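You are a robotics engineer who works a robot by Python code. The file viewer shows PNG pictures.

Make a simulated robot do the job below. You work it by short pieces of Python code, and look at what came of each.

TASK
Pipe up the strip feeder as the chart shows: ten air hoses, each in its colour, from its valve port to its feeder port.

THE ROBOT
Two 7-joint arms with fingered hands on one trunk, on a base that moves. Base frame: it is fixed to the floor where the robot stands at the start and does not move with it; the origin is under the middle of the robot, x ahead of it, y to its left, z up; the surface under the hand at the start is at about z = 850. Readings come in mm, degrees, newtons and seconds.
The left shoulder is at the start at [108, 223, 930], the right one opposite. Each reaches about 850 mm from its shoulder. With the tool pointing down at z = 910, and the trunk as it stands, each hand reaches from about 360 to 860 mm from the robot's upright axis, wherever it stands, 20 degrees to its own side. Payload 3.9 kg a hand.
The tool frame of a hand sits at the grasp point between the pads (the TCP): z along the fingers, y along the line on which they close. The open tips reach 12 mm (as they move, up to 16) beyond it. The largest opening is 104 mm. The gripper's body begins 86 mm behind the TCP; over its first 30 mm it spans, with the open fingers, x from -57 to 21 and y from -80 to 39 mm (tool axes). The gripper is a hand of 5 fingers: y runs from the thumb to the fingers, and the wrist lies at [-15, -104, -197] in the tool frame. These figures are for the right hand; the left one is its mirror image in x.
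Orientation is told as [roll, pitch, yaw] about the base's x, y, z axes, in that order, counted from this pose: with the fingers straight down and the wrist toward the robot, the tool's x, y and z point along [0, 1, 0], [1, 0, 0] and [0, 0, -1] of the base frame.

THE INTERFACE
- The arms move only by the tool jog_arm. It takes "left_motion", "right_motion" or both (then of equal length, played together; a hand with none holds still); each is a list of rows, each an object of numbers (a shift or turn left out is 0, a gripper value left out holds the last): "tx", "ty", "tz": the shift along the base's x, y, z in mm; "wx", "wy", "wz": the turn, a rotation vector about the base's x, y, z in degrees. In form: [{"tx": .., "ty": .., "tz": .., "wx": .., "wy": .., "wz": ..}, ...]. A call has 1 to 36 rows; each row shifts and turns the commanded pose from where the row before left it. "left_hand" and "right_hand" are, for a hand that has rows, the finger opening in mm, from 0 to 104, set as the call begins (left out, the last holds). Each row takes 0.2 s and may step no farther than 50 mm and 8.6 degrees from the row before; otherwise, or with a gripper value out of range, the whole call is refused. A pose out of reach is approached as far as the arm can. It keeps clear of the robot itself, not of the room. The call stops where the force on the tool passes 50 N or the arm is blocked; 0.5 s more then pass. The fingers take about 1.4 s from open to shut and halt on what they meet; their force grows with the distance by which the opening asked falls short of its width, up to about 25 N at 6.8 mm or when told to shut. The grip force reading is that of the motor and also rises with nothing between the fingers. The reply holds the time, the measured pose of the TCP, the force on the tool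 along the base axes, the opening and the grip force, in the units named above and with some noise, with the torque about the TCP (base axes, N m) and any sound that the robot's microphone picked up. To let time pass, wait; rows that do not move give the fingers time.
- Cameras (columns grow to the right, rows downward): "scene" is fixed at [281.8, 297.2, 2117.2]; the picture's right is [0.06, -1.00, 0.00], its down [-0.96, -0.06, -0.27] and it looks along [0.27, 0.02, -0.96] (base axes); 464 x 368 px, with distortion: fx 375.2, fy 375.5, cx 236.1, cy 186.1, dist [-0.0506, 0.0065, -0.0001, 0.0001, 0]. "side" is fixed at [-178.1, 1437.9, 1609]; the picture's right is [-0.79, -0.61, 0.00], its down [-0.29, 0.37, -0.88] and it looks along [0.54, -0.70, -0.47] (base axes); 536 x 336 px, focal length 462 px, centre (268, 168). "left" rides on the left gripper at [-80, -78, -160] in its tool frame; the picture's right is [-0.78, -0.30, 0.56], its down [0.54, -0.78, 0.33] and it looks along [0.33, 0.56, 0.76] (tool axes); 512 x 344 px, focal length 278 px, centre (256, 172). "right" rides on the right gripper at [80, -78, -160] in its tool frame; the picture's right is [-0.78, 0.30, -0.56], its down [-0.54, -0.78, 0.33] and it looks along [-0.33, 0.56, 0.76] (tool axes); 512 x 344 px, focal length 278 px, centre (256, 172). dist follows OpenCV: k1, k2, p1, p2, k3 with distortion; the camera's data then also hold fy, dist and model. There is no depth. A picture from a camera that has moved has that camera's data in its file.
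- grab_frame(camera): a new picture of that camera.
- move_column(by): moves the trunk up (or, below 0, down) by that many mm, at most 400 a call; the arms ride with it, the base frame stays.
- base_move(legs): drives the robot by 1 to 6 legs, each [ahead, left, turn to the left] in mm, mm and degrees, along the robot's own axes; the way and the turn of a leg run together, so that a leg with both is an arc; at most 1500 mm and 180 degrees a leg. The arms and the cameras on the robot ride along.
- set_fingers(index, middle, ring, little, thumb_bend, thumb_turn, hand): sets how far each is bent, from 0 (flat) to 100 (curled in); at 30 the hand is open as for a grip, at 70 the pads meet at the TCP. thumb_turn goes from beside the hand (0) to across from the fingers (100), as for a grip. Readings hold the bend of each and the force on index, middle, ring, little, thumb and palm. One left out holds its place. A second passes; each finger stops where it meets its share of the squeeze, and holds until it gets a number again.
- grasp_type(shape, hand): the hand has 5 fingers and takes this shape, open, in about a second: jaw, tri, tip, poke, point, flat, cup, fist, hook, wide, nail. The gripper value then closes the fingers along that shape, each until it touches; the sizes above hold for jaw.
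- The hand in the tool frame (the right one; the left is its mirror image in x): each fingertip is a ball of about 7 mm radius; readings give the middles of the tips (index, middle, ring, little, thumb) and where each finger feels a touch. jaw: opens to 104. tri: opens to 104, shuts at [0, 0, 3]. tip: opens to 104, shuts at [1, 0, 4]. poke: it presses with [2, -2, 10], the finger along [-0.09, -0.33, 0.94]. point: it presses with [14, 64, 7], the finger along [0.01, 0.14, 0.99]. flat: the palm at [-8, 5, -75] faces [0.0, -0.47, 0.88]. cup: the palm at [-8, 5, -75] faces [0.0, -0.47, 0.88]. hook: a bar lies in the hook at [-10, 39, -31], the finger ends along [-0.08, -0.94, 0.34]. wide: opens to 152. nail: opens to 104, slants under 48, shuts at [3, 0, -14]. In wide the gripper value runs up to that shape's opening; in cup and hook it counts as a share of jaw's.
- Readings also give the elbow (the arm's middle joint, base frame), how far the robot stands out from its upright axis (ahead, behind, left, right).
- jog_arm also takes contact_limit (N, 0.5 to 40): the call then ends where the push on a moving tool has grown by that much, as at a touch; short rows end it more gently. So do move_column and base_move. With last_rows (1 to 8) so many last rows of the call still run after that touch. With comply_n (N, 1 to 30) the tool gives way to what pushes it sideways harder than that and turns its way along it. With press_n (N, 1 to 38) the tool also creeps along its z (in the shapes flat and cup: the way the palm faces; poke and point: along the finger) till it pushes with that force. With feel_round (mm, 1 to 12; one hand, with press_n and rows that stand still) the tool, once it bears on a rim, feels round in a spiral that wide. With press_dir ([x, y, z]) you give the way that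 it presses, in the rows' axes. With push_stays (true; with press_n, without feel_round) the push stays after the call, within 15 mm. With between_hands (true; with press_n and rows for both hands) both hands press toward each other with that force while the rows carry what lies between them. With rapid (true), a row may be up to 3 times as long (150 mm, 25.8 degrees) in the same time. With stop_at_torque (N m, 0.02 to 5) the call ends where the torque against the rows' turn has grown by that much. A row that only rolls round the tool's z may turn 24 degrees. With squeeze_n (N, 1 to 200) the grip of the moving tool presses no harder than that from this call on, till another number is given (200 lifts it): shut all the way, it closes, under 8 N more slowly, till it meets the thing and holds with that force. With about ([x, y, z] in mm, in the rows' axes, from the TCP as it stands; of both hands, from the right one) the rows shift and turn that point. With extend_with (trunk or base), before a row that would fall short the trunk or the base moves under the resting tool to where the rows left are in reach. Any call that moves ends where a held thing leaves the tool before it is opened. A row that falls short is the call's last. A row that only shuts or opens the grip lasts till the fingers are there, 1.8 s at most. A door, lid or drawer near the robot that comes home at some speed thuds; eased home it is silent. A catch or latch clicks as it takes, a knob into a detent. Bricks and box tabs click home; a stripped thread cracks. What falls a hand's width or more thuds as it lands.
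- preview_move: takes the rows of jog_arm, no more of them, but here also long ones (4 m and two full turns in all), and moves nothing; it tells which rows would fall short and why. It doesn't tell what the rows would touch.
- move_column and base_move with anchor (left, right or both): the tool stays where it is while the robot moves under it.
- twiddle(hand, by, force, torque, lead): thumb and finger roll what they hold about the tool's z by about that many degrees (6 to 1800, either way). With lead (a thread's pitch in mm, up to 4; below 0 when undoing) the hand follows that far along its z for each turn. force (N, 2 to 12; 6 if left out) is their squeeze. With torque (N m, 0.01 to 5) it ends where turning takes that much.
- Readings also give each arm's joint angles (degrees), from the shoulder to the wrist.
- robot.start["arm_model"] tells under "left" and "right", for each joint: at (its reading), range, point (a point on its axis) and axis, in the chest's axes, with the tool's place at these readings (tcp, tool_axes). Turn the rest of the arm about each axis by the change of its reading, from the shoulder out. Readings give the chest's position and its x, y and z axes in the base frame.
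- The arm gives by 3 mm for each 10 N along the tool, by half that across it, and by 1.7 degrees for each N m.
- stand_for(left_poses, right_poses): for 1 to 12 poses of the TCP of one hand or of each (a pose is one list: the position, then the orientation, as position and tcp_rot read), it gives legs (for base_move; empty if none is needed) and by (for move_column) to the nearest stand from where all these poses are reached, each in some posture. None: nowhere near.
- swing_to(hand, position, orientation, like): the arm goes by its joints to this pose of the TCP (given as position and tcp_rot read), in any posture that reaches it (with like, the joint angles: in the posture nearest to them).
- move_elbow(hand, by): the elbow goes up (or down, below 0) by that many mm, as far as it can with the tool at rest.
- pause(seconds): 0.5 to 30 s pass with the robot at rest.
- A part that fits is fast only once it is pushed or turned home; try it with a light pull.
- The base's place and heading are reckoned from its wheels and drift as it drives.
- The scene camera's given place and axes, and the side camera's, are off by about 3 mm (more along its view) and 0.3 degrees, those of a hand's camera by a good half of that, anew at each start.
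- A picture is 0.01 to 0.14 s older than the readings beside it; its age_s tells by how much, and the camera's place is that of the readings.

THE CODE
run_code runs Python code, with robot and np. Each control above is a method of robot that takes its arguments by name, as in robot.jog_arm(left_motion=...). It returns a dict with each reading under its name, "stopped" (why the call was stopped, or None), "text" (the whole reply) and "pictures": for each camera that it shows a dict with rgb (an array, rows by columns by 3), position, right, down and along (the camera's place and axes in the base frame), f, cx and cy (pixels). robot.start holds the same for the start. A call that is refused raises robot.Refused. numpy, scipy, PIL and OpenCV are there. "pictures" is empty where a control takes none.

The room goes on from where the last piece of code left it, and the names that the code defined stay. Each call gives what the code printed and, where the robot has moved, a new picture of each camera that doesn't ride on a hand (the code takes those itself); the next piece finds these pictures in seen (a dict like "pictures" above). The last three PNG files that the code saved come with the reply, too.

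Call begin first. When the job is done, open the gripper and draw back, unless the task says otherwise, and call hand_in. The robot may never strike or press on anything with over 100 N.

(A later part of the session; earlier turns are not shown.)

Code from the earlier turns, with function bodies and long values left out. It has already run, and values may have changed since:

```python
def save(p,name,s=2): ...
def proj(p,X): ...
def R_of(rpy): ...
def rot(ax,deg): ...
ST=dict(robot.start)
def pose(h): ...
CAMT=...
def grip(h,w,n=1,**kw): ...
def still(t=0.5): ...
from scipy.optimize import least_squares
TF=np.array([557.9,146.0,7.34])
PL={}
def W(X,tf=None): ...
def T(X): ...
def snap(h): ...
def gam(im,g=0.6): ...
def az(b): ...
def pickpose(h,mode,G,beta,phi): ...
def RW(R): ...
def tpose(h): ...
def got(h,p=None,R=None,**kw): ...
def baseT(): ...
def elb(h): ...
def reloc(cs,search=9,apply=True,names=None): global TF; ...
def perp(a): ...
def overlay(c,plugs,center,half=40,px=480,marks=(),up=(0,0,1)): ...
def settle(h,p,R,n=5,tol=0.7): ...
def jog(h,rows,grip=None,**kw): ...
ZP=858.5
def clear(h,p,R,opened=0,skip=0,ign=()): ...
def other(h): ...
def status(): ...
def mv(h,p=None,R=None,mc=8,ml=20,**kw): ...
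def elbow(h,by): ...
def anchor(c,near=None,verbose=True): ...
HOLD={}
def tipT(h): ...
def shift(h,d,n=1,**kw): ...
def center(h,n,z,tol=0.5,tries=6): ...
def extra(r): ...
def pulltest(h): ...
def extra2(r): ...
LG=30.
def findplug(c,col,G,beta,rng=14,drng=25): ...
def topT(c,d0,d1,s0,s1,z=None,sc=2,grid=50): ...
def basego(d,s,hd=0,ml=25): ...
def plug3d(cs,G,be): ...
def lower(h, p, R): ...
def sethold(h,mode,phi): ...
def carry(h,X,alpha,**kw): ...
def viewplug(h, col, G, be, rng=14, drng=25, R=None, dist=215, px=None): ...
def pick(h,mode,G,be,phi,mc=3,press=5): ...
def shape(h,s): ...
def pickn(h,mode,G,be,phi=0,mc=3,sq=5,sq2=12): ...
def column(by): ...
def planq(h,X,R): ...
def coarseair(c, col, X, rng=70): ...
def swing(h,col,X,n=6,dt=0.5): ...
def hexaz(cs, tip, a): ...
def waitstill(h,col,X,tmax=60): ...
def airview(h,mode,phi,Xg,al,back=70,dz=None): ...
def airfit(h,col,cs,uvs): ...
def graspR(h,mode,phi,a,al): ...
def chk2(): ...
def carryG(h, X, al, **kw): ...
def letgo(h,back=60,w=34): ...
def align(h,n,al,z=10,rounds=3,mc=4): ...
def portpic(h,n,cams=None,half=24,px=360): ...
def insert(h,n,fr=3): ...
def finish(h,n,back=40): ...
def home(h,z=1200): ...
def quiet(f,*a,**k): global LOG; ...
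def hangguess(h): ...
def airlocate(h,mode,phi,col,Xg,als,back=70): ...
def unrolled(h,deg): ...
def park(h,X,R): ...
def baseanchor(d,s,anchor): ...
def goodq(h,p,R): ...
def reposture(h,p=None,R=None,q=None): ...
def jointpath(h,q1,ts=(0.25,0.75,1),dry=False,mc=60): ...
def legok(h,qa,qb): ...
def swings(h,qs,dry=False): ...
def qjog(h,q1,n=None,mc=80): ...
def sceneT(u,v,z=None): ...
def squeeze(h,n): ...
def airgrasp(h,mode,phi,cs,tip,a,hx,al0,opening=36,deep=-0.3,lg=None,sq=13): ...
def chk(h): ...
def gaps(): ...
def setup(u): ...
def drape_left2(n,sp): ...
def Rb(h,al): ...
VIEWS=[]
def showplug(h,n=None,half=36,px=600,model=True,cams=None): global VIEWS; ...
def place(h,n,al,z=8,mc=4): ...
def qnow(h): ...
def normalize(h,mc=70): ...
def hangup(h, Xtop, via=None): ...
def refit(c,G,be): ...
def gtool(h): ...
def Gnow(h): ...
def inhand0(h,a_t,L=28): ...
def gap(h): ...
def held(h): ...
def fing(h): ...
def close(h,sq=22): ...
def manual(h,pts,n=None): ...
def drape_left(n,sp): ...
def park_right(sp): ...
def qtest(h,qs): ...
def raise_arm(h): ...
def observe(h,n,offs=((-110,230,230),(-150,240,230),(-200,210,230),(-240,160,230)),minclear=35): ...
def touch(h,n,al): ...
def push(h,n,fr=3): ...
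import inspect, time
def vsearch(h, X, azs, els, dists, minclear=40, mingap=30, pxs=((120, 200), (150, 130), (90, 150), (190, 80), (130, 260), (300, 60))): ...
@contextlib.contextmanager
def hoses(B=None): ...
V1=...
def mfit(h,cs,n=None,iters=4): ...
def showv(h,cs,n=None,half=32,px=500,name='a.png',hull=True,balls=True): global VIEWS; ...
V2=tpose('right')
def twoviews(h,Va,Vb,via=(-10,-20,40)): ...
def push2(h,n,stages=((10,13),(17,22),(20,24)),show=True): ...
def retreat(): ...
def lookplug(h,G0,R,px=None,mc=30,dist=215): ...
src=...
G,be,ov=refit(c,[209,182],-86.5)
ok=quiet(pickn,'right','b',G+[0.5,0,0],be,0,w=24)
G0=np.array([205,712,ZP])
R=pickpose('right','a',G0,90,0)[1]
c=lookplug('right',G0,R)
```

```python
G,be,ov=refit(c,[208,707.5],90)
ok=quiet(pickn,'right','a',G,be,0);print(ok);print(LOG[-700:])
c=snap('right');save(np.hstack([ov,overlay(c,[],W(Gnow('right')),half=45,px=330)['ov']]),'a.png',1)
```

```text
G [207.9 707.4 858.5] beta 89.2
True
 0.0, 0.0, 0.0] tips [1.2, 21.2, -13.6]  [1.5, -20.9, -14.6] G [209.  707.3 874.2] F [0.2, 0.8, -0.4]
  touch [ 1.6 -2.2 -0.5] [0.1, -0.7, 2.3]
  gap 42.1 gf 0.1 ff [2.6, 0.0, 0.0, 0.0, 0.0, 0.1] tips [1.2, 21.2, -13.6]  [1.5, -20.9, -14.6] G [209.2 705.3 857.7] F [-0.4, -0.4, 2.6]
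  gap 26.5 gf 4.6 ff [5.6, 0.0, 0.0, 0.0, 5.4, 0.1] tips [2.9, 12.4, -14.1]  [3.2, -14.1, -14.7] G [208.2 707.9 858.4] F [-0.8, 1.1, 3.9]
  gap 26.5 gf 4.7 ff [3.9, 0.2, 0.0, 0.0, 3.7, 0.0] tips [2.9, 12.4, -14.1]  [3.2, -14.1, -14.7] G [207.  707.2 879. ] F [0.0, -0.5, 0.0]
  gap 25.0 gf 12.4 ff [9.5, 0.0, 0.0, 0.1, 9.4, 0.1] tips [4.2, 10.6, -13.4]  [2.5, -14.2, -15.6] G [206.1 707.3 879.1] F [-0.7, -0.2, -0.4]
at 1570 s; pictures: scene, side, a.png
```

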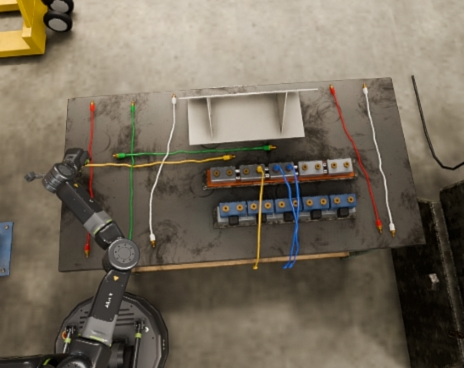

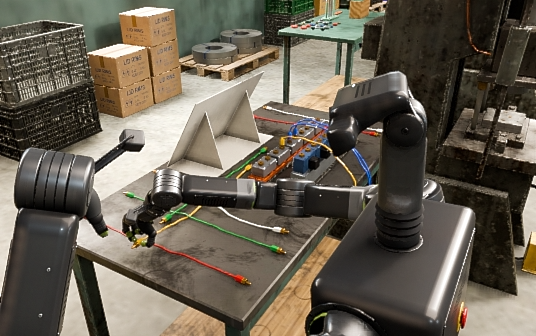

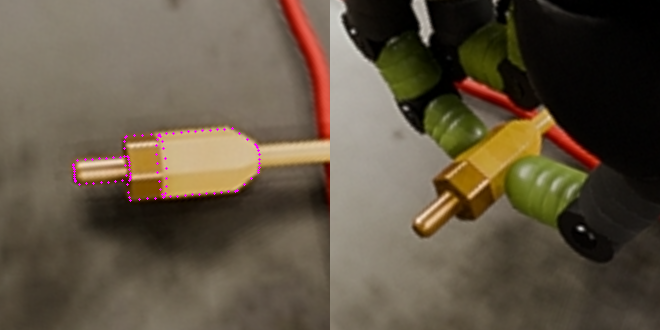

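```python
RA=lambda h,be,ph: pickpose(h,'a',[0,0,0],be,ph)[1]
for X_,be_,ph in (([207,790,920],90,15),([207,830,1000],85,40),([207,830,1100],80,60)):
    planq('right',X_,RA('right',be_,ph));chk('right')
gaps();status()
```

```text
gaps 41.0 0.1 24.9 11.6
left [ -39.  1000.4 1200.5] elbow [-215.3 1265.5 1103.4] hand (300.7, 'pillar', 22) links (179, 'pillar', 0) q [  86   47  -26  112   85 -100   46]
right [ 210.8  841.9 1089.5] elbow [-135.8  538.7 1014.4] hand (219.8, 'table', 14) links (96, 'table', 0) q [ 72  11 -36  73  48 -58  70]
at 1574 s; pictures: scene, side
```

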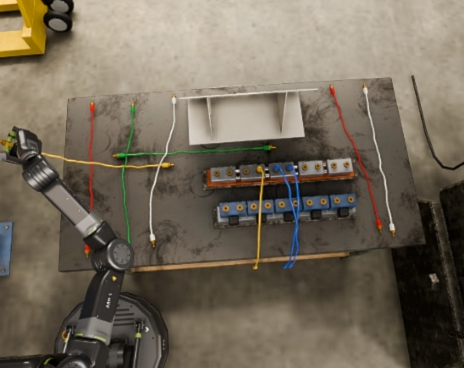

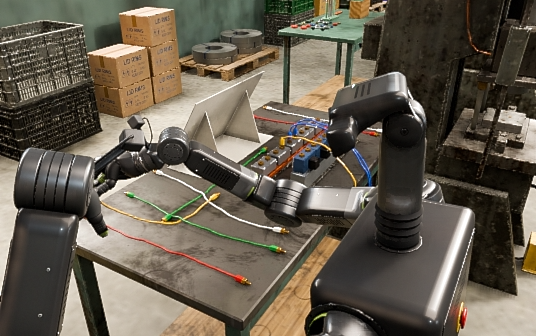

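```python
for X_,be_,ph in (([200,850,1200],75,70),([200,810,1300],70,80),([195,730,1365],65,90)):
    planq('right',X_,RA('right',be_,ph));chk('right')
still(1);gaps();status()
```

```text
gaps 41.0 0.1 23.7 12.0
left [ -39.  1000.1 1200.5] elbow [-215.  1264.6 1108.8] hand (301.0, 'pillar', 22) links (180, 'pillar', 0) q [  86   47  -26  112   84 -100   46]
right [ 202.9  743.9 1360.3] elbow [-126.5  503.5 1103.6] hand (276.1, 'chart', 21) links (184, 'table', 0) q [ 88  16 -27  78  42 -56  99]
at 1580 s; pictures: scene, side
```

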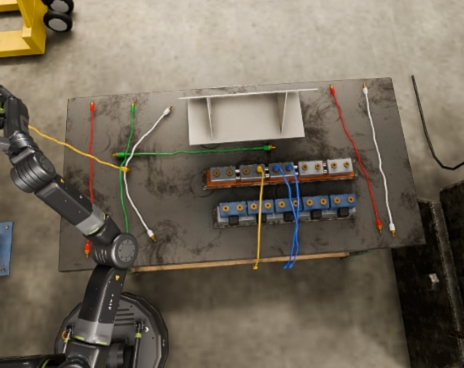

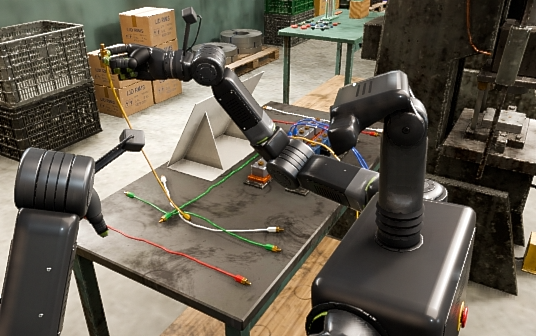

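```python
save(seen['scene']['rgb'][90:260,60:230],'a.png',4);save(seen['side']['rgb'][150:270,110:300],'b.png',5);print(ST['right_force'])
```

```text
[-0.6, 0.2, -0.9]
at 1580 s; pictures: a.png, b.png
```

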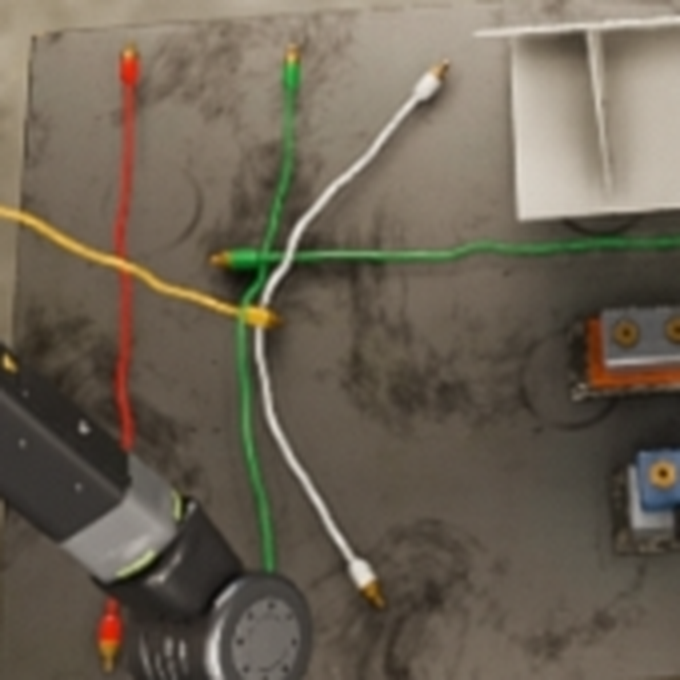

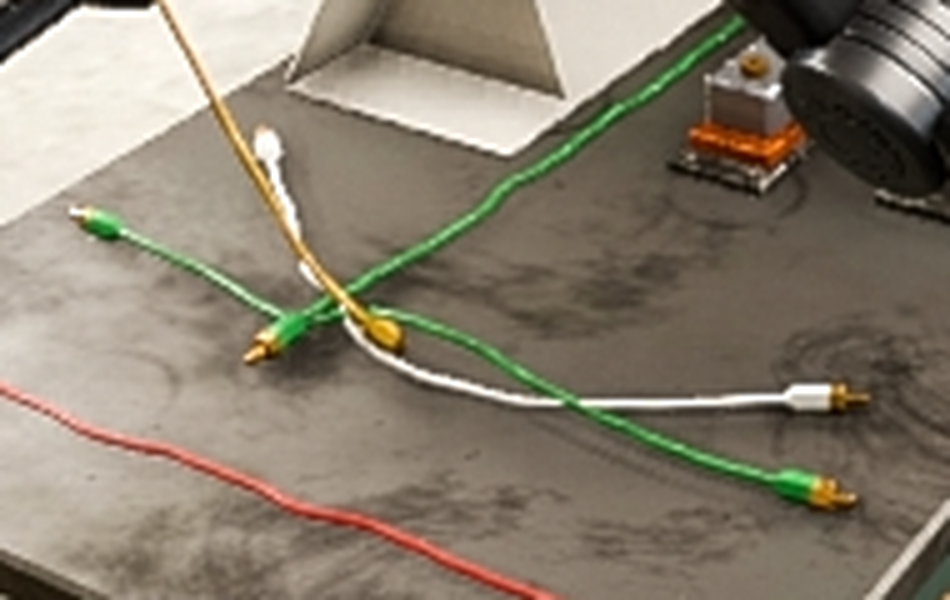

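```python
for X_ in ([195,640,1410],[195,610,1450],[190,610,1490]):
    planq('right',X_,RA('right',60,90));chk('right');print(ST['right_force'])
still(2);gaps();status()
```

```text
[0.0, -0.1, -0.7]
[-0.5, 0.3, -0.6]
[-0.7, -0.1, -1.0]
  gaps 41.0 0.1 24.4 12.0
left [ -41.4  998.9 1199.9] elbow [-219.2 1267.1 1108.5] hand (303.0, 'pillar', 22) links (181, 'pillar', 0) q [  86   47  -26  112   84 -100   46]
right [ 198.5  621.1 1486. ] elbow [-145.4  480.  1210.7] hand (313.1, 'chart', 17) links (287, 'table', 8) q [108  21 -23  56  53 -63  85]
at 1586 s; pictures: scene, side
```

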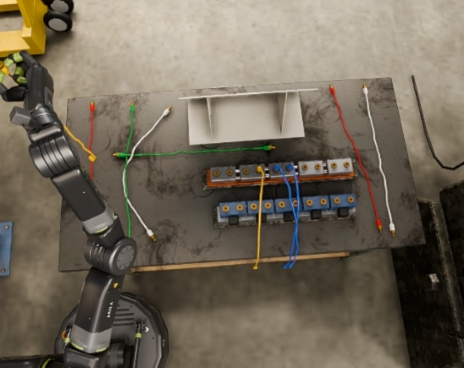

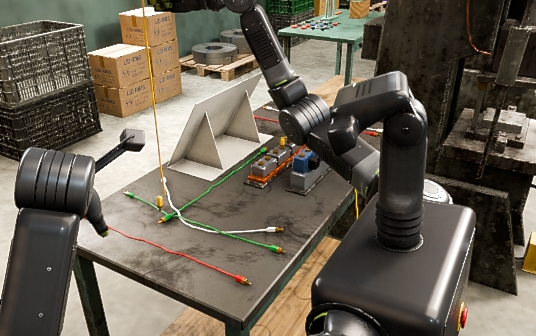

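```python
b=baseT()
planq('right',[b[0]+520,b[1]-160,1510],RA('right',55,95));chk('right');still(10)
Xg=hangguess('right');print(Xg)
cs,tip,a,hx,ims=airlocate('left','b',44,'yellow',Xg,(-100,-55))
save(np.hstack(ims),'a.png',1);status()
```

```text
[ 47.3 654.3 994.1]
  air G [ 50.8 651.9 981.7] axis [0.04, 0.01, -1.0] tri [0.8, 0.8] hex 40 (2.8)
left [  7.4 717.7 957.8] elbow [-205.1 1024.1  904.8] hand (96.0, 'table', 0) links (145, 'table', 4) q [  50    2  -57  115   -4 -101  110]
right [  55.6  658.8 1506.7] elbow [-153.9  451.4 1192.4] hand (352.3, 'chart', 12) links (268, 'valve', 0) q [104  26 -24  94  42 -81 116]
at 1614 s; pictures: scene, side, a.png
```

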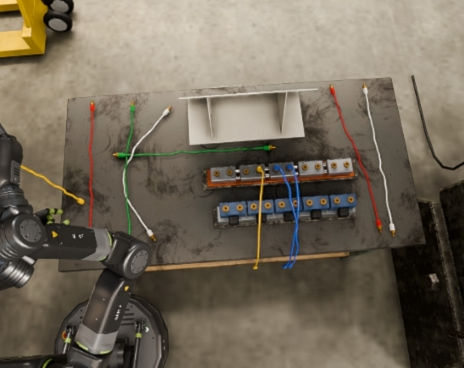

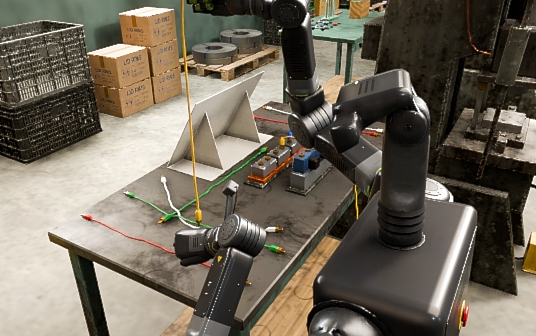

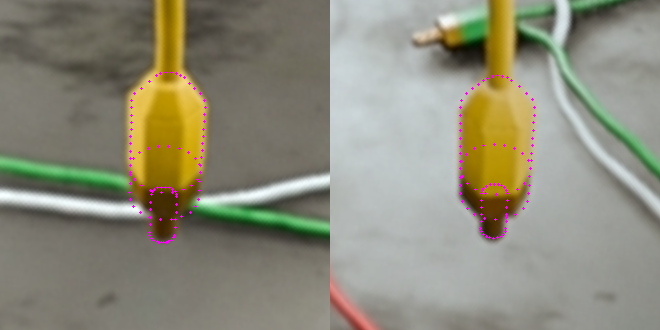

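```python
ok,ims=airgrasp('left','b',44,cs,tip,a,hx,-70,deep=0.2)
print(ok);save(np.hstack(ims),'a.png',1);status()
```

```text
al -50 correction [ 1.  -1.7  0.7]
  gap 21.9 gf 13.1 ff [12.1, 0.0, 0.1, 0.0, 11.9, 0.0] tips [-1.0, 8.2, 3.6]  [-1.0, -13.7, 3.0] G [ 51.  649.2 981.8] F [-0.2, -0.4, -0.1]
True
left [ 51.1 653.3 983.4] elbow [-140.   988.6 1014.9] hand (121.8, 'table', 5) links (167, 'table', 4) q [ 73  -4 -73  95   9 -99 132]
right [  55.5  659.3 1507.1] elbow [-153.5  448.1 1195.5] hand (352.7, 'chart', 12) links (266, 'valve', 0) q [104  26 -24  94  42 -81 116]
at 1623 s; pictures: scene, side, a.png
```

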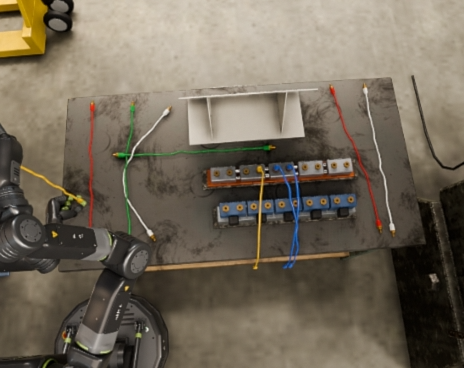

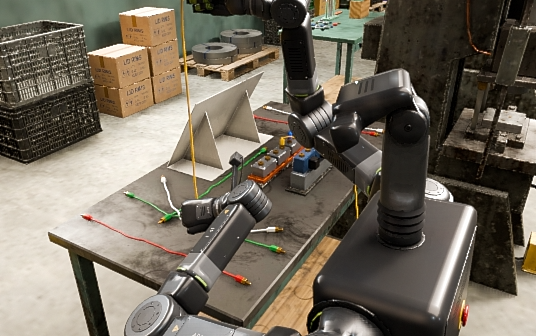

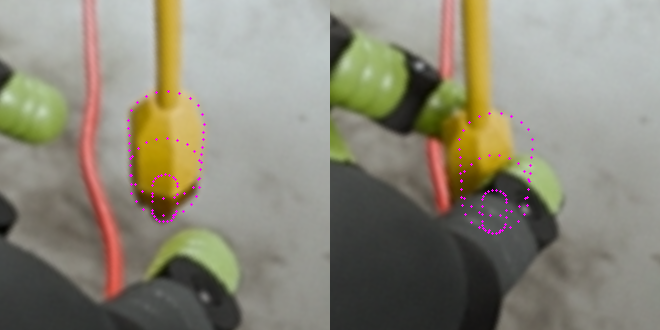

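```python
c=snap('left');p,R=pose('left');print('hanging tip in tool',R.T@(tip-p),'axis',R.T@a,'model',HOLD['left'])
showv('left',[c],None,half=28,px=560)
```

```text
hanging tip in tool [22.2 -1.2 22.7] axis [ 0.7 -0.   0.7] model (array([20.6, -2.8, 24.1]), array([0.7, 0. , 0.7]))
at 1623 s; pictures: a.png
```

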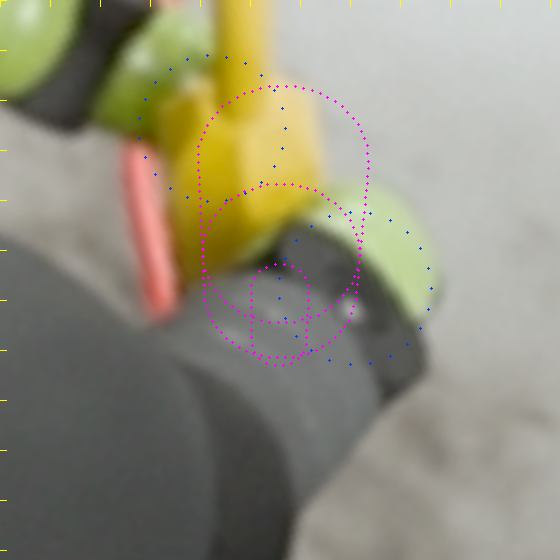

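```python
def regrip(h,al,back,side=0,up=0,sq=13):
    grip(h,32,4);still(2);p,R=tpose(h);p=p-az(al)*back+az(al+90)*side+[0,0,up]
    got(h,p,R,step=5);settle(h,p,R,n=4,tol=0.6);still(3)
    quiet(close,h,sq);squeeze(h,sq);fing(h);return held(h)
print(regrip('left',-50,2.5));sethold('left','b',44)
c=snap('left');showv('left',[c],None,half=28,px=560)
```

```text
gap 24.6 gf 13.0 ff [12.0, 0.0, 0.2, 0.0, 12.0, 0.1] tips [-0.9, 9.0, 4.3]  [0.0, -15.6, 3.5] G [ 49.2 651.2 980.6] F [0.0, 0.1, 0.3]
True
at 1636 s; pictures: scene, side, a.png
```

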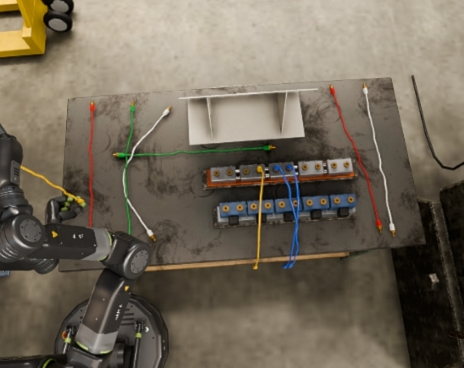

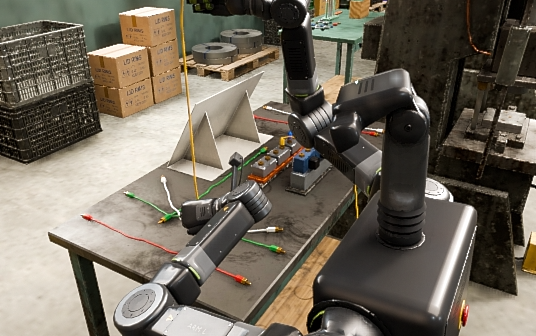

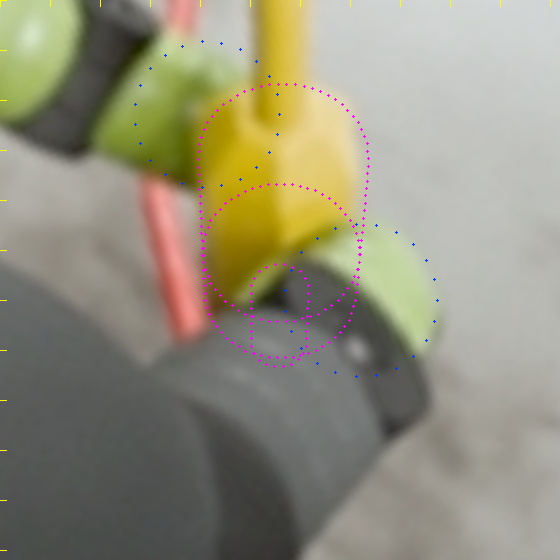

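```python
n='H';sp=140;s=PL[n][1];b=baseT()
carryG('left',[b[0]+560,b[1]-60,1060],-80,step=25);chk2()
planq('right',[b[0]+470,b[1]-140,1500],RA('right',60,95));chk2()
carryG('left',[b[0]+610,b[1]+10,1110],-88,step=25);chk2();gaps()
basego(-590,s+70,0);chk2();setup(170);chk2();gaps();status()
```

```text
gaps 23.0 12.9 23.4 11.7
base [-593.7  190.8    0.7] up 171.0
  gaps 22.8 12.9 23.4 11.9
left [  23.7  213.7 1112. ] elbow [-266.4  557.3 1100.7] hand (130.9, 'valve', 5) links (211, 'table', 0) q [ 87  28 -58  86  70 -62  71]
right [-110.8   71.3 1499.5] elbow [-265.2 -161.5 1189.6] hand (467.8, 'wheel', 22) links (244, 'sol', 0) q [103  26 -21 102  47 -86 120]
at 1646 s; pictures: scene, side
```

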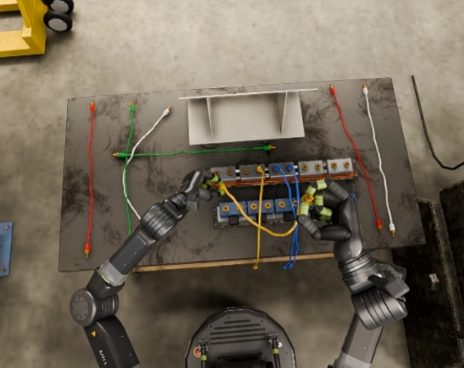

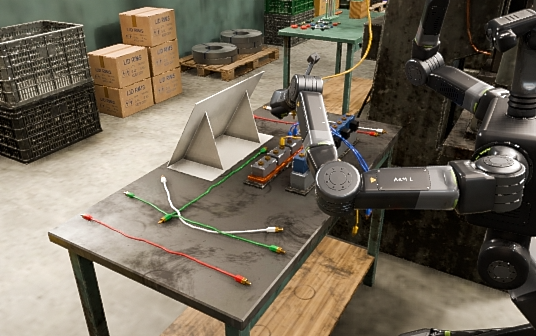

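```python
planq('right',[-130,sp-40,1400],RA('right',75,70));chk2()
carryG('left',[110,s+20,1080],-88,step=25);chk2()
planq('right',[-170,sp-30,1310],RA('right',90,50));chk2()
carryG('left',[135,s,1010],-88,step=20);chk2()
for X_,be_,ph in (([-220,sp-15,1180],105,30),([-245,sp-5,1020],125,5),([-220,sp+5,870],135,-10)):
    planq('right',X_,RA('right',be_,ph));chk2();print(np.round(qnow('right')),elb('right'))
gaps();status()
```

```text
[ 86.  37. -33. 125.  86. -99.  77.] [-287.8 -211.5 1112. ]
[ 74.  37. -50. 137.  68. -96.  54.] [-298.6 -211.  1049. ]
[ 59.  37. -71. 133.  36. -84.  38.] [-329.7 -207.8  978.1]
  gaps 23.4 13.2 23.4 12.4
left [ 137.8  127.1 1011.2] elbow [-237.9  414.1 1085.7] hand (60.6, 'plugG', 5) links (122, 'valve', 7) q [ 84   2 -58  40  71 -46  45]
right [-214.4  142.   856. ] elbow [-329.7 -207.8  978.1] hand (46.6, 'table', 1) links (154, 'table', 0) q [ 59  37 -71 133  36 -84  38]
at 1658 s; pictures: scene, side
```

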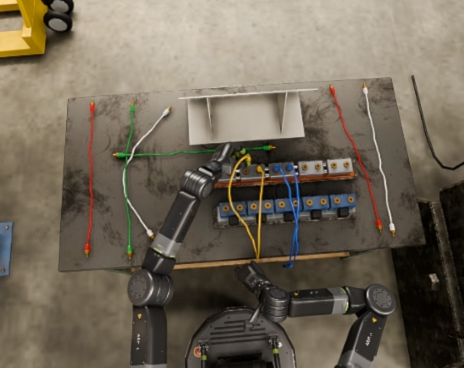

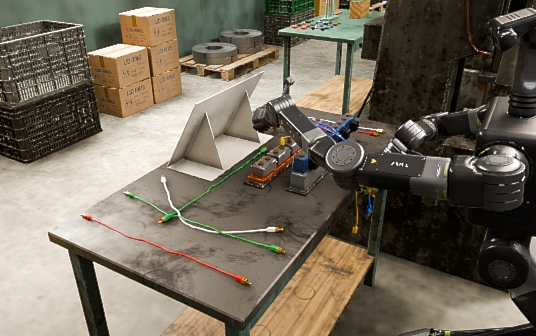

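```python
cl=snap('left');c=snap('right');save(gam(np.hstack([cl['rgb'],c['rgb']])),'a.png',1.4);save(seen['scene']['rgb'][130:310,190:330],'b.png',4)
```

```text
at 1658 s; pictures: a.png, b.png
```

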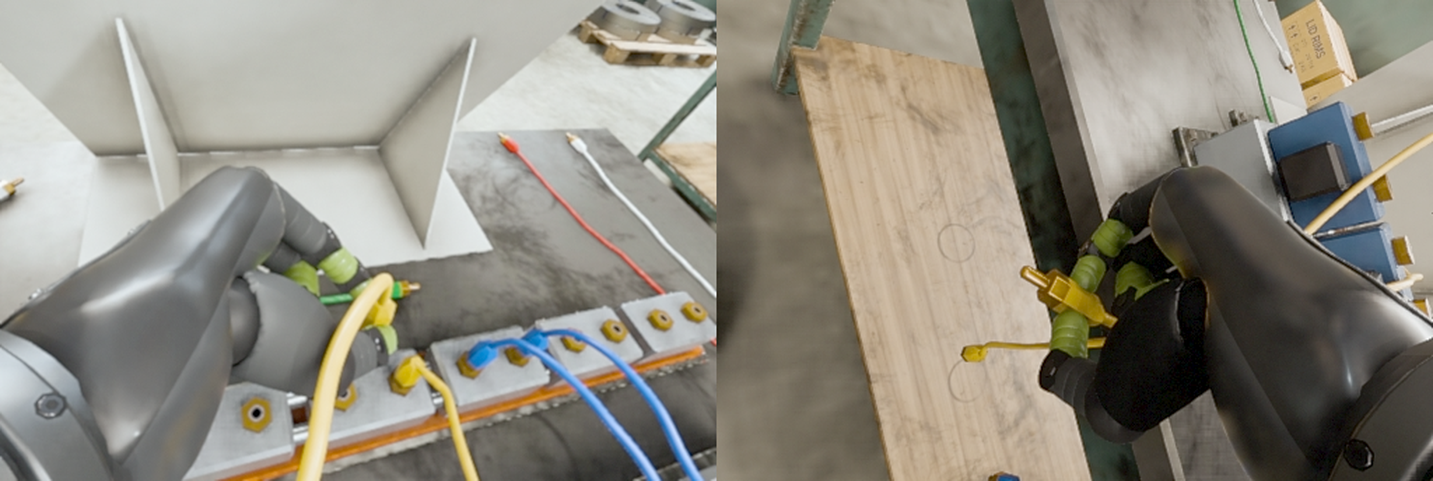

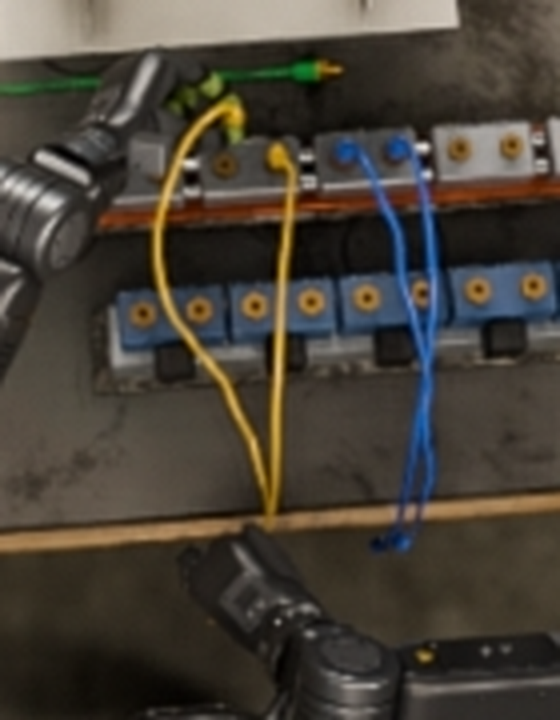

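```python
for X_,be_,ph in (([-270,135,960],145,0),([-310,125,1040],150,0),([-300,135,920],155,-10),([-255,150,815],160,-20)):
    planq('right',X_,RA('right',be_,ph));chk2();print(np.round(qnow('right')),elb('right'))
gaps();status()
cl=snap('left');c=snap('right');save(gam(np.hstack([cl['rgb'],c['rgb']])),'a.png',1.2)
```

```text
[ 68.  43. -58. 141.  66. -82.  34.] [-326.7 -237.2 1027.5]
[ 80.  42. -48. 144.  86. -89.  37.] [-305.7 -237.5 1078.7]
right hand would fall short: row 1, 2, 3 (row 1: joint 4 at its end (1 is at the shoulder); short by 27.0 mm and 3.0 degrees; the last pose is in reach with the trunk moved by 50.0 mm; with extend_with the robot looks for a place from which the rows are in reach)
right fingertips at the last pose, as now bent (base frame): [[251.0, 248.0, 921.0], [252.0, 234.0, 967.0], [265.0, 227.0, 976.0], [275.0, 223.0, 984.0], [244.0, 225.0, 923.0]]
Traceback (most recent call last):
  File "code77", line 5, in planq
    def planq(h,X,R): return mv(h,np.array(X,float)-R@(inhand0(h,np.zeros(3))),R,step=25,ang=6)
                             ~~^^^^^^^^^^^^^^^^^^^^^^^^^^^^^^^^^^^^^^^^^^^^^^^^^^^^^^^^^^^^^^^^
  File "code50", line 25, in mv
    r=got(h,p,R,**kw);lk=linkclear(h,ST[h+'_joint angles'])
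  File "code37", line 19, in got
    def got(h,p=None,R=None,**kw): return go(h,None if p is None else W(p),None if R is None else RW(R),**kw)
                                          ~~^^^^^^^^^^^^^^^^^^^^^^^^^^^^^^^^^^^^^^^^^^^^^^^^^^^^^^^^^^^^^^^^^
  File "code28", line 7, in go
    if not t.startswith('every row'): print(t); raise Stop('unreachable')
                                                ^^^^^^^^^^^^^^^^^^^^^^^^^
Stop: unreachable
at 1662 s; pictures: scene, side
```

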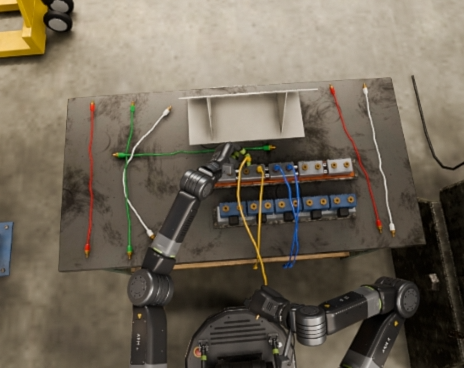

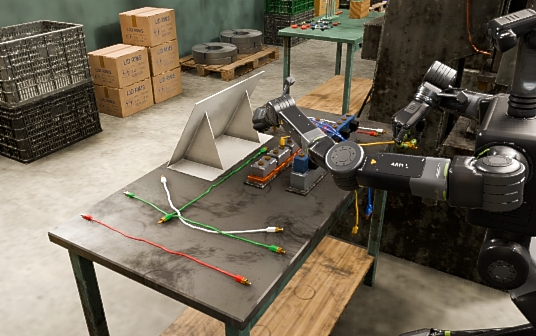

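```python
for X_,be_,ph in (([-270,170,960],145,0),([-245,205,830],145,-10)):
    planq('right',X_,RA('right',be_,ph));chk2();print(np.round(qnow('right')),elb('right'))
grip('right',36,4);still(1);chk('left')
p,R=tpose('right');mv('right',p+[-10,-10,90],R,step=20);gaps();status()
cl=snap('left');c=snap('right');save(gam(np.hstack([cl['rgb'],c['rgb']])),'a.png',1.2)
```

```text
[ 71.  35. -62. 138.  63. -85.  39.] [-299.9 -202.9 1026.1]
[ 59.  30. -80. 129.  31. -78.  36.] [-310.2 -169.8  960.3]
  gaps 24.0 12.7 51.0 0.1
left [ 137.8  126.2 1011.4] elbow [-240.5  418.4 1081.9] hand (60.3, 'plugG', 5) links (123, 'valve', 7) q [ 85   2 -58  40  71 -46  46]
right [-248.2  191.8  905.9] elbow [-286.1 -165.1 1007.4] hand (99.0, 'table', 0) links (139, 'table', 0) q [ 68  29 -71 136  45 -88  38]
at 1670 s; pictures: scene, side, a.png
```

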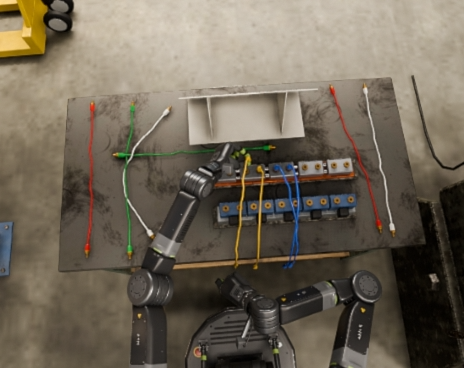

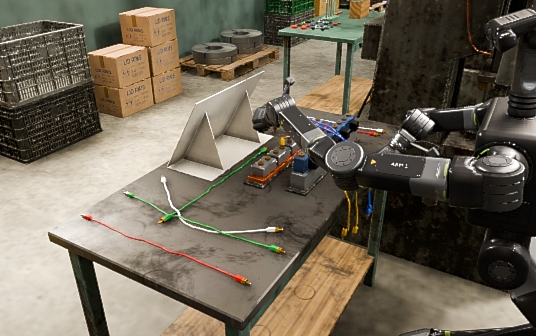

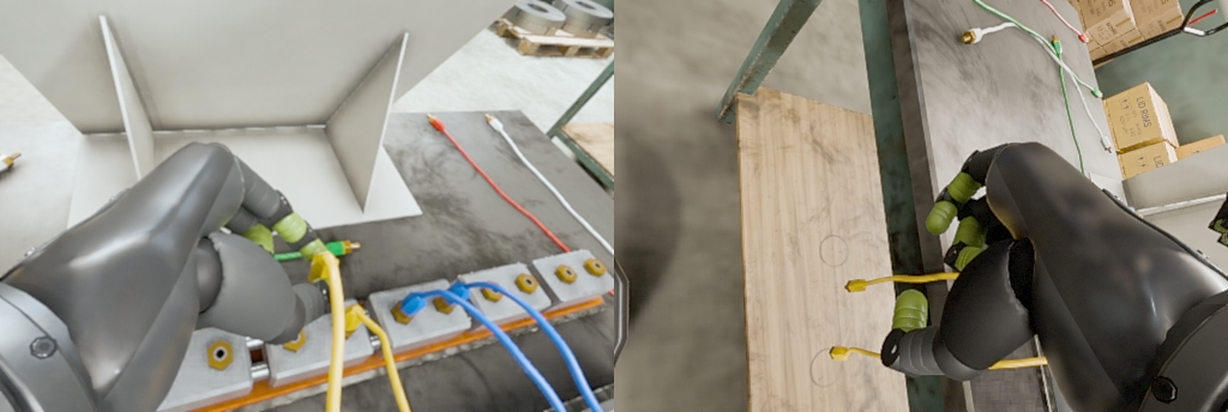

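```python
VG=[(V1[0]-PL['G'],V1[1]),(V2[0]-PL['G'],V2[1])]
HOSEBOX={'h1':([-60,-70,851],[150,200,995]),'h2':([-190,-70,700],[-60,220,940])}
mv('right',[-200,90,1090],R_of([30,-15,30]),step=30);mv('right',[-60,30,1140],R_of([25,-25,15]),step=30)
carry('left',PL[n]+[0,0,16],-88,step=12);chk('left')
Va,Vb=[(PL[n]+v[0],v[1]) for v in VG]
with hoses(): mv('right',*Va,step=30)
still();reloc([snap('right'),snap('left')])
cs3=twoviews('left',Va,Vb);showv('left',cs3,n,hull=False,balls=False);gaps();status()
```

```text
reloc H J C D shift [-7.98, 5.68, -0.04] max err 3.3 med 1.7
  gaps 23.8 12.9 51.0 0.1
left [147.  120.4 964.9] elbow [-234.7  407.7 1065.3] hand (26.2, 'plugG', 5) links (82, 'valve', 7) q [ 81   2 -60  39  73 -43  43]
right [ 145.1   33.5 1082.5] elbow [-232.3 -108.  1168.8] hand (117.8, 'plugF', 0) links (194, 'valve', 4) q [ 100   16  -63   23  110  -81 -129]
at 1688 s; pictures: scene, side, a.png
```

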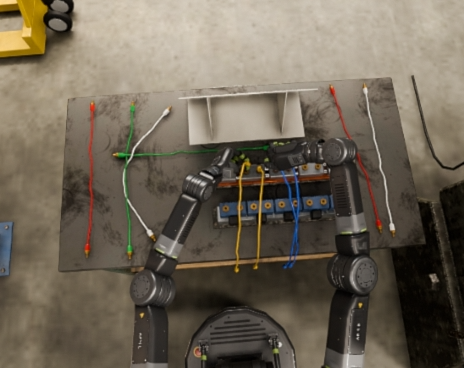

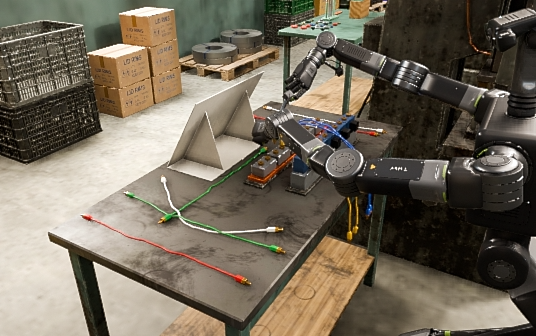

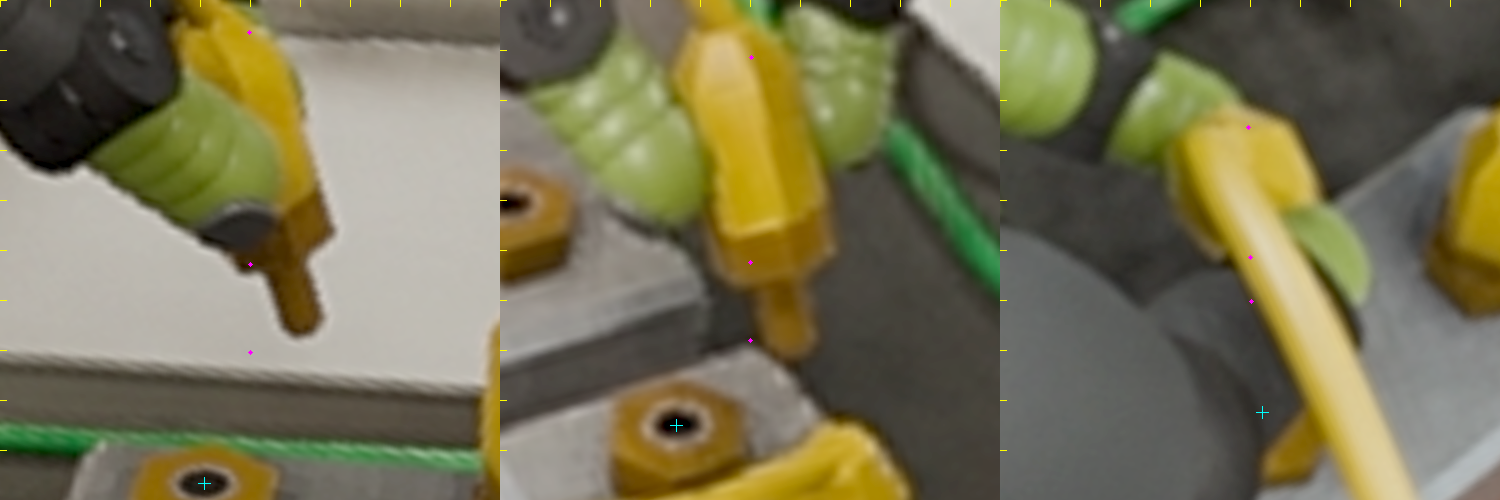

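```python
def manual(h,pts,n=None):
    # pts: (L,u,v); L None = some point on the axis
    p,R=pose(h);tip0=p+R@HOLD[h][0];a0=R@HOLD[h][1];u,v=perp(a0);gt=gtool(h);g=p+R@gt;px=VIEWS[0]['rgb'].shape[1]
    def un(x):
        a=a0+x[3]*u/40+x[4]*v/40;return tip0+x[:3],a/np.linalg.norm(a)
    def res(x):
        t,a=un(x);r=[]
        for L,U,V in pts:
            k=int(U//px);q=np.array([U-k*px,V])
            if L is None:
                A,B_=proj(VIEWS[k],[t,t-40*a]);d=(B_-A)/np.linalg.norm(B_-A);r.append(((q-A)[0]*d[1]-(q-A)[1]*d[0])/3)
            else: r+=list((proj(VIEWS[k],t-L*a)[0]-q)/(3 if L==0 else 6))
        w=t-g;return np.r_[r,(w-(w@a)*a)/3,((w@a)-LG)/4]
    s=least_squares(res,np.zeros(5));t,a=un(s.x);tt=R.T@(t-p);at=R.T@a;HOLD[h]=(tt,at);L=(tt-gt)@at;aT=rot('z',-TF[2])@a
    print('tip',T(t)-(PL[n] if n else 0),'tilt d %.1f s %.1f'%(np.degrees(aT[0]),np.degrees(aT[1])),'| phi %.1f L %.1f off'%(np.degrees(np.arcsin(at[2])),L),tt-L*at-gt,'res',np.round(s.fun[:-4],1).tolist())
manual('left',[(0,302,326),(None,240,100),(0,790,345),(None,740,80)],n)
showv('left',cs3,n,balls=False)
```

```text
tip [ 11.1 -11.4  18.5] tilt d 3.8 s -13.4 | phi 57.3 L 28.0 off [-1.2 -0.3  0.8] res [-0.0, 0.1, -0.1, 0.0, -0.0, 0.0]
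at 1688 s; pictures: a.png
```

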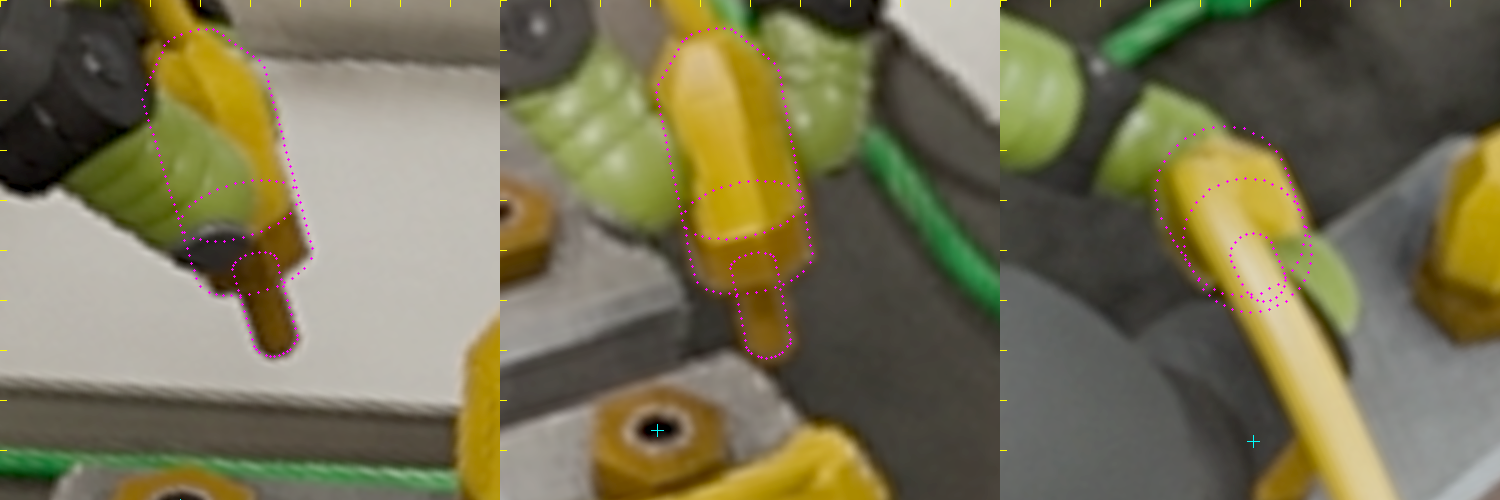

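```python
reloc(cs3);place('left',n,-88,z=6);gaps()
cs3=twoviews('left',Va,Vb);showv('left',cs3,n,balls=False);print(tipT('left')-PL[n]);status()
```

```text
reloc H J H J K C D shift [0.01, -0.0, 0.0] max err 0.2 med 0.1
  centred [ 0.1 -0.1  7.2] 1
  gaps 23.3 13.2 51.0 0.0
[-0.4  0.1  6.7]
left [137.2 125.  954.5] elbow [-228.8  390.5 1089. ] hand (25.2, 'feeder', 0) links (98, 'valve', 6) q [ 86  -1 -67  39  62 -53  57]
right [ 111.6   45.2 1048.3] elbow [-284.4 -213.2 1058.3] hand (81.8, 'plugF', 5) links (129, 'sol', 7) q [ 77  36 -64  94  21 -49  14]
at 1695 s; pictures: scene, side, a.png
```

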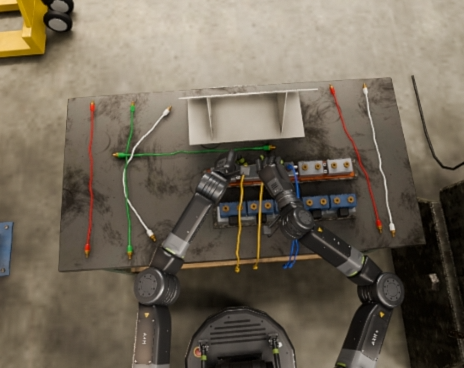

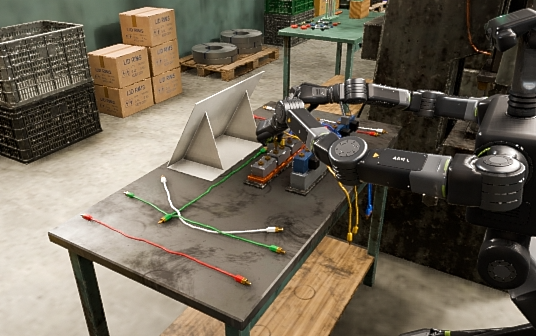

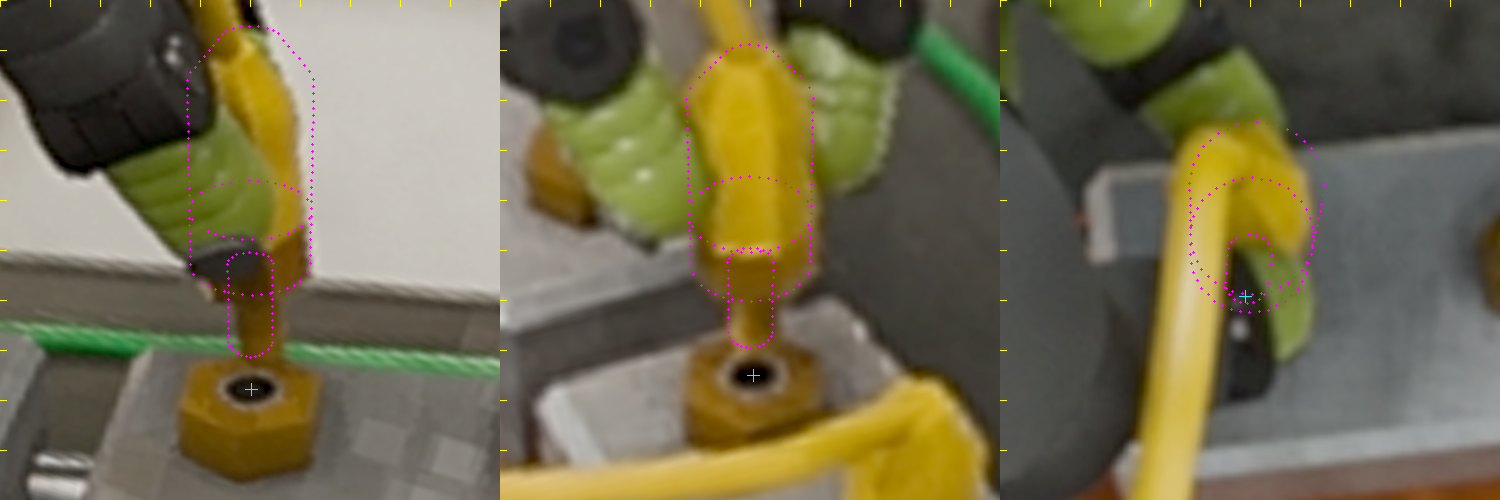

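```python
manual('left',[(0,262,360),(None,236,110),(0,753,345),(None,747,90)],n)
def enter(h,n,show=True):
    center(h,n,4,tol=0.6,tries=6)
    r=shift(h,[0,0,-12],12,contact_limit=2);print('  touch' if r['stopped'] else '  no touch',tipT(h)-PL[n],'G',Gnow(h)-PL[n],ST[h+'_force']);gaps()
    if show: showv(h,[anchor(snap(other(h)),verbose=False),anchor(snap(h),verbose=False)],n,balls=False,hull=False,px=450)
enter('left',n)
```

```text
tip [-0.7 -1.3  5.8] tilt d -1.3 s -5.2 | phi 62.4 L 27.6 off [ 0.2  0.2 -0.1] res [-0.7, -1.3, 0.0, -0.2, 1.5, -0.0]
  centred [-0.2  0.4  5.5] 1
  touch [ 0.7  1.3 -2.1] G [ 0.9  3.4 26.1] [-1.2, 1.0, -1.0]
  gaps 22.4 13.3 51.0 0.0
at 1700 s; pictures: scene, side, a.png
```

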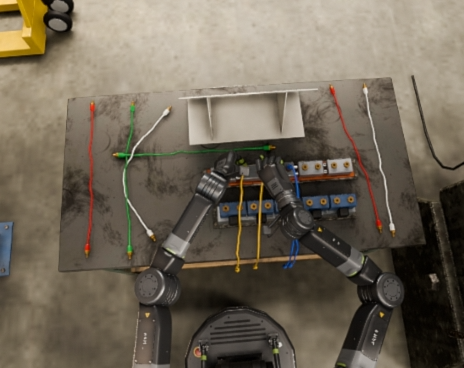

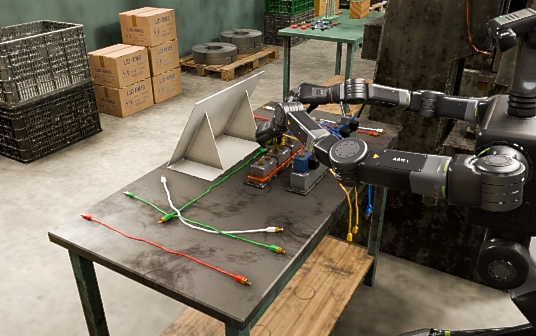

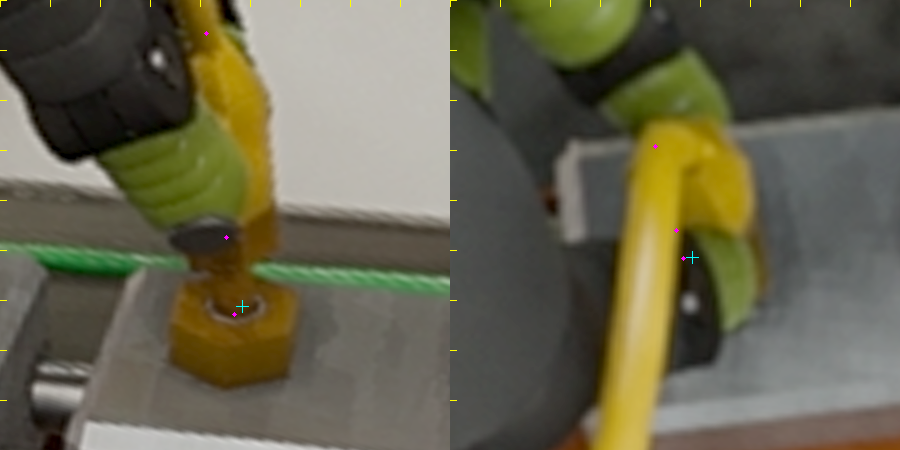

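```python
h='left'
shift(h,[-0.7,-2.5,-1.5],3);r=jog(h,[{}]*4,press_n=5,press_dir=[0,0,-1]);print(tipT(h)-PL[n],'G',Gnow(h)-PL[n],ST[h+'_force']);gaps()
showv(h,[anchor(snap(other(h)),verbose=False),anchor(snap(h),verbose=False)],n,balls=False,hull=False,px=450)
```

```text
[ 0.8 -2.5 -3.6] G [ 0.8 -0.4 24.6] [-0.3, 1.7, 3.0]
  gaps 22.4 13.0 51.0 0.0
at 1702 s; pictures: scene, side, a.png
```

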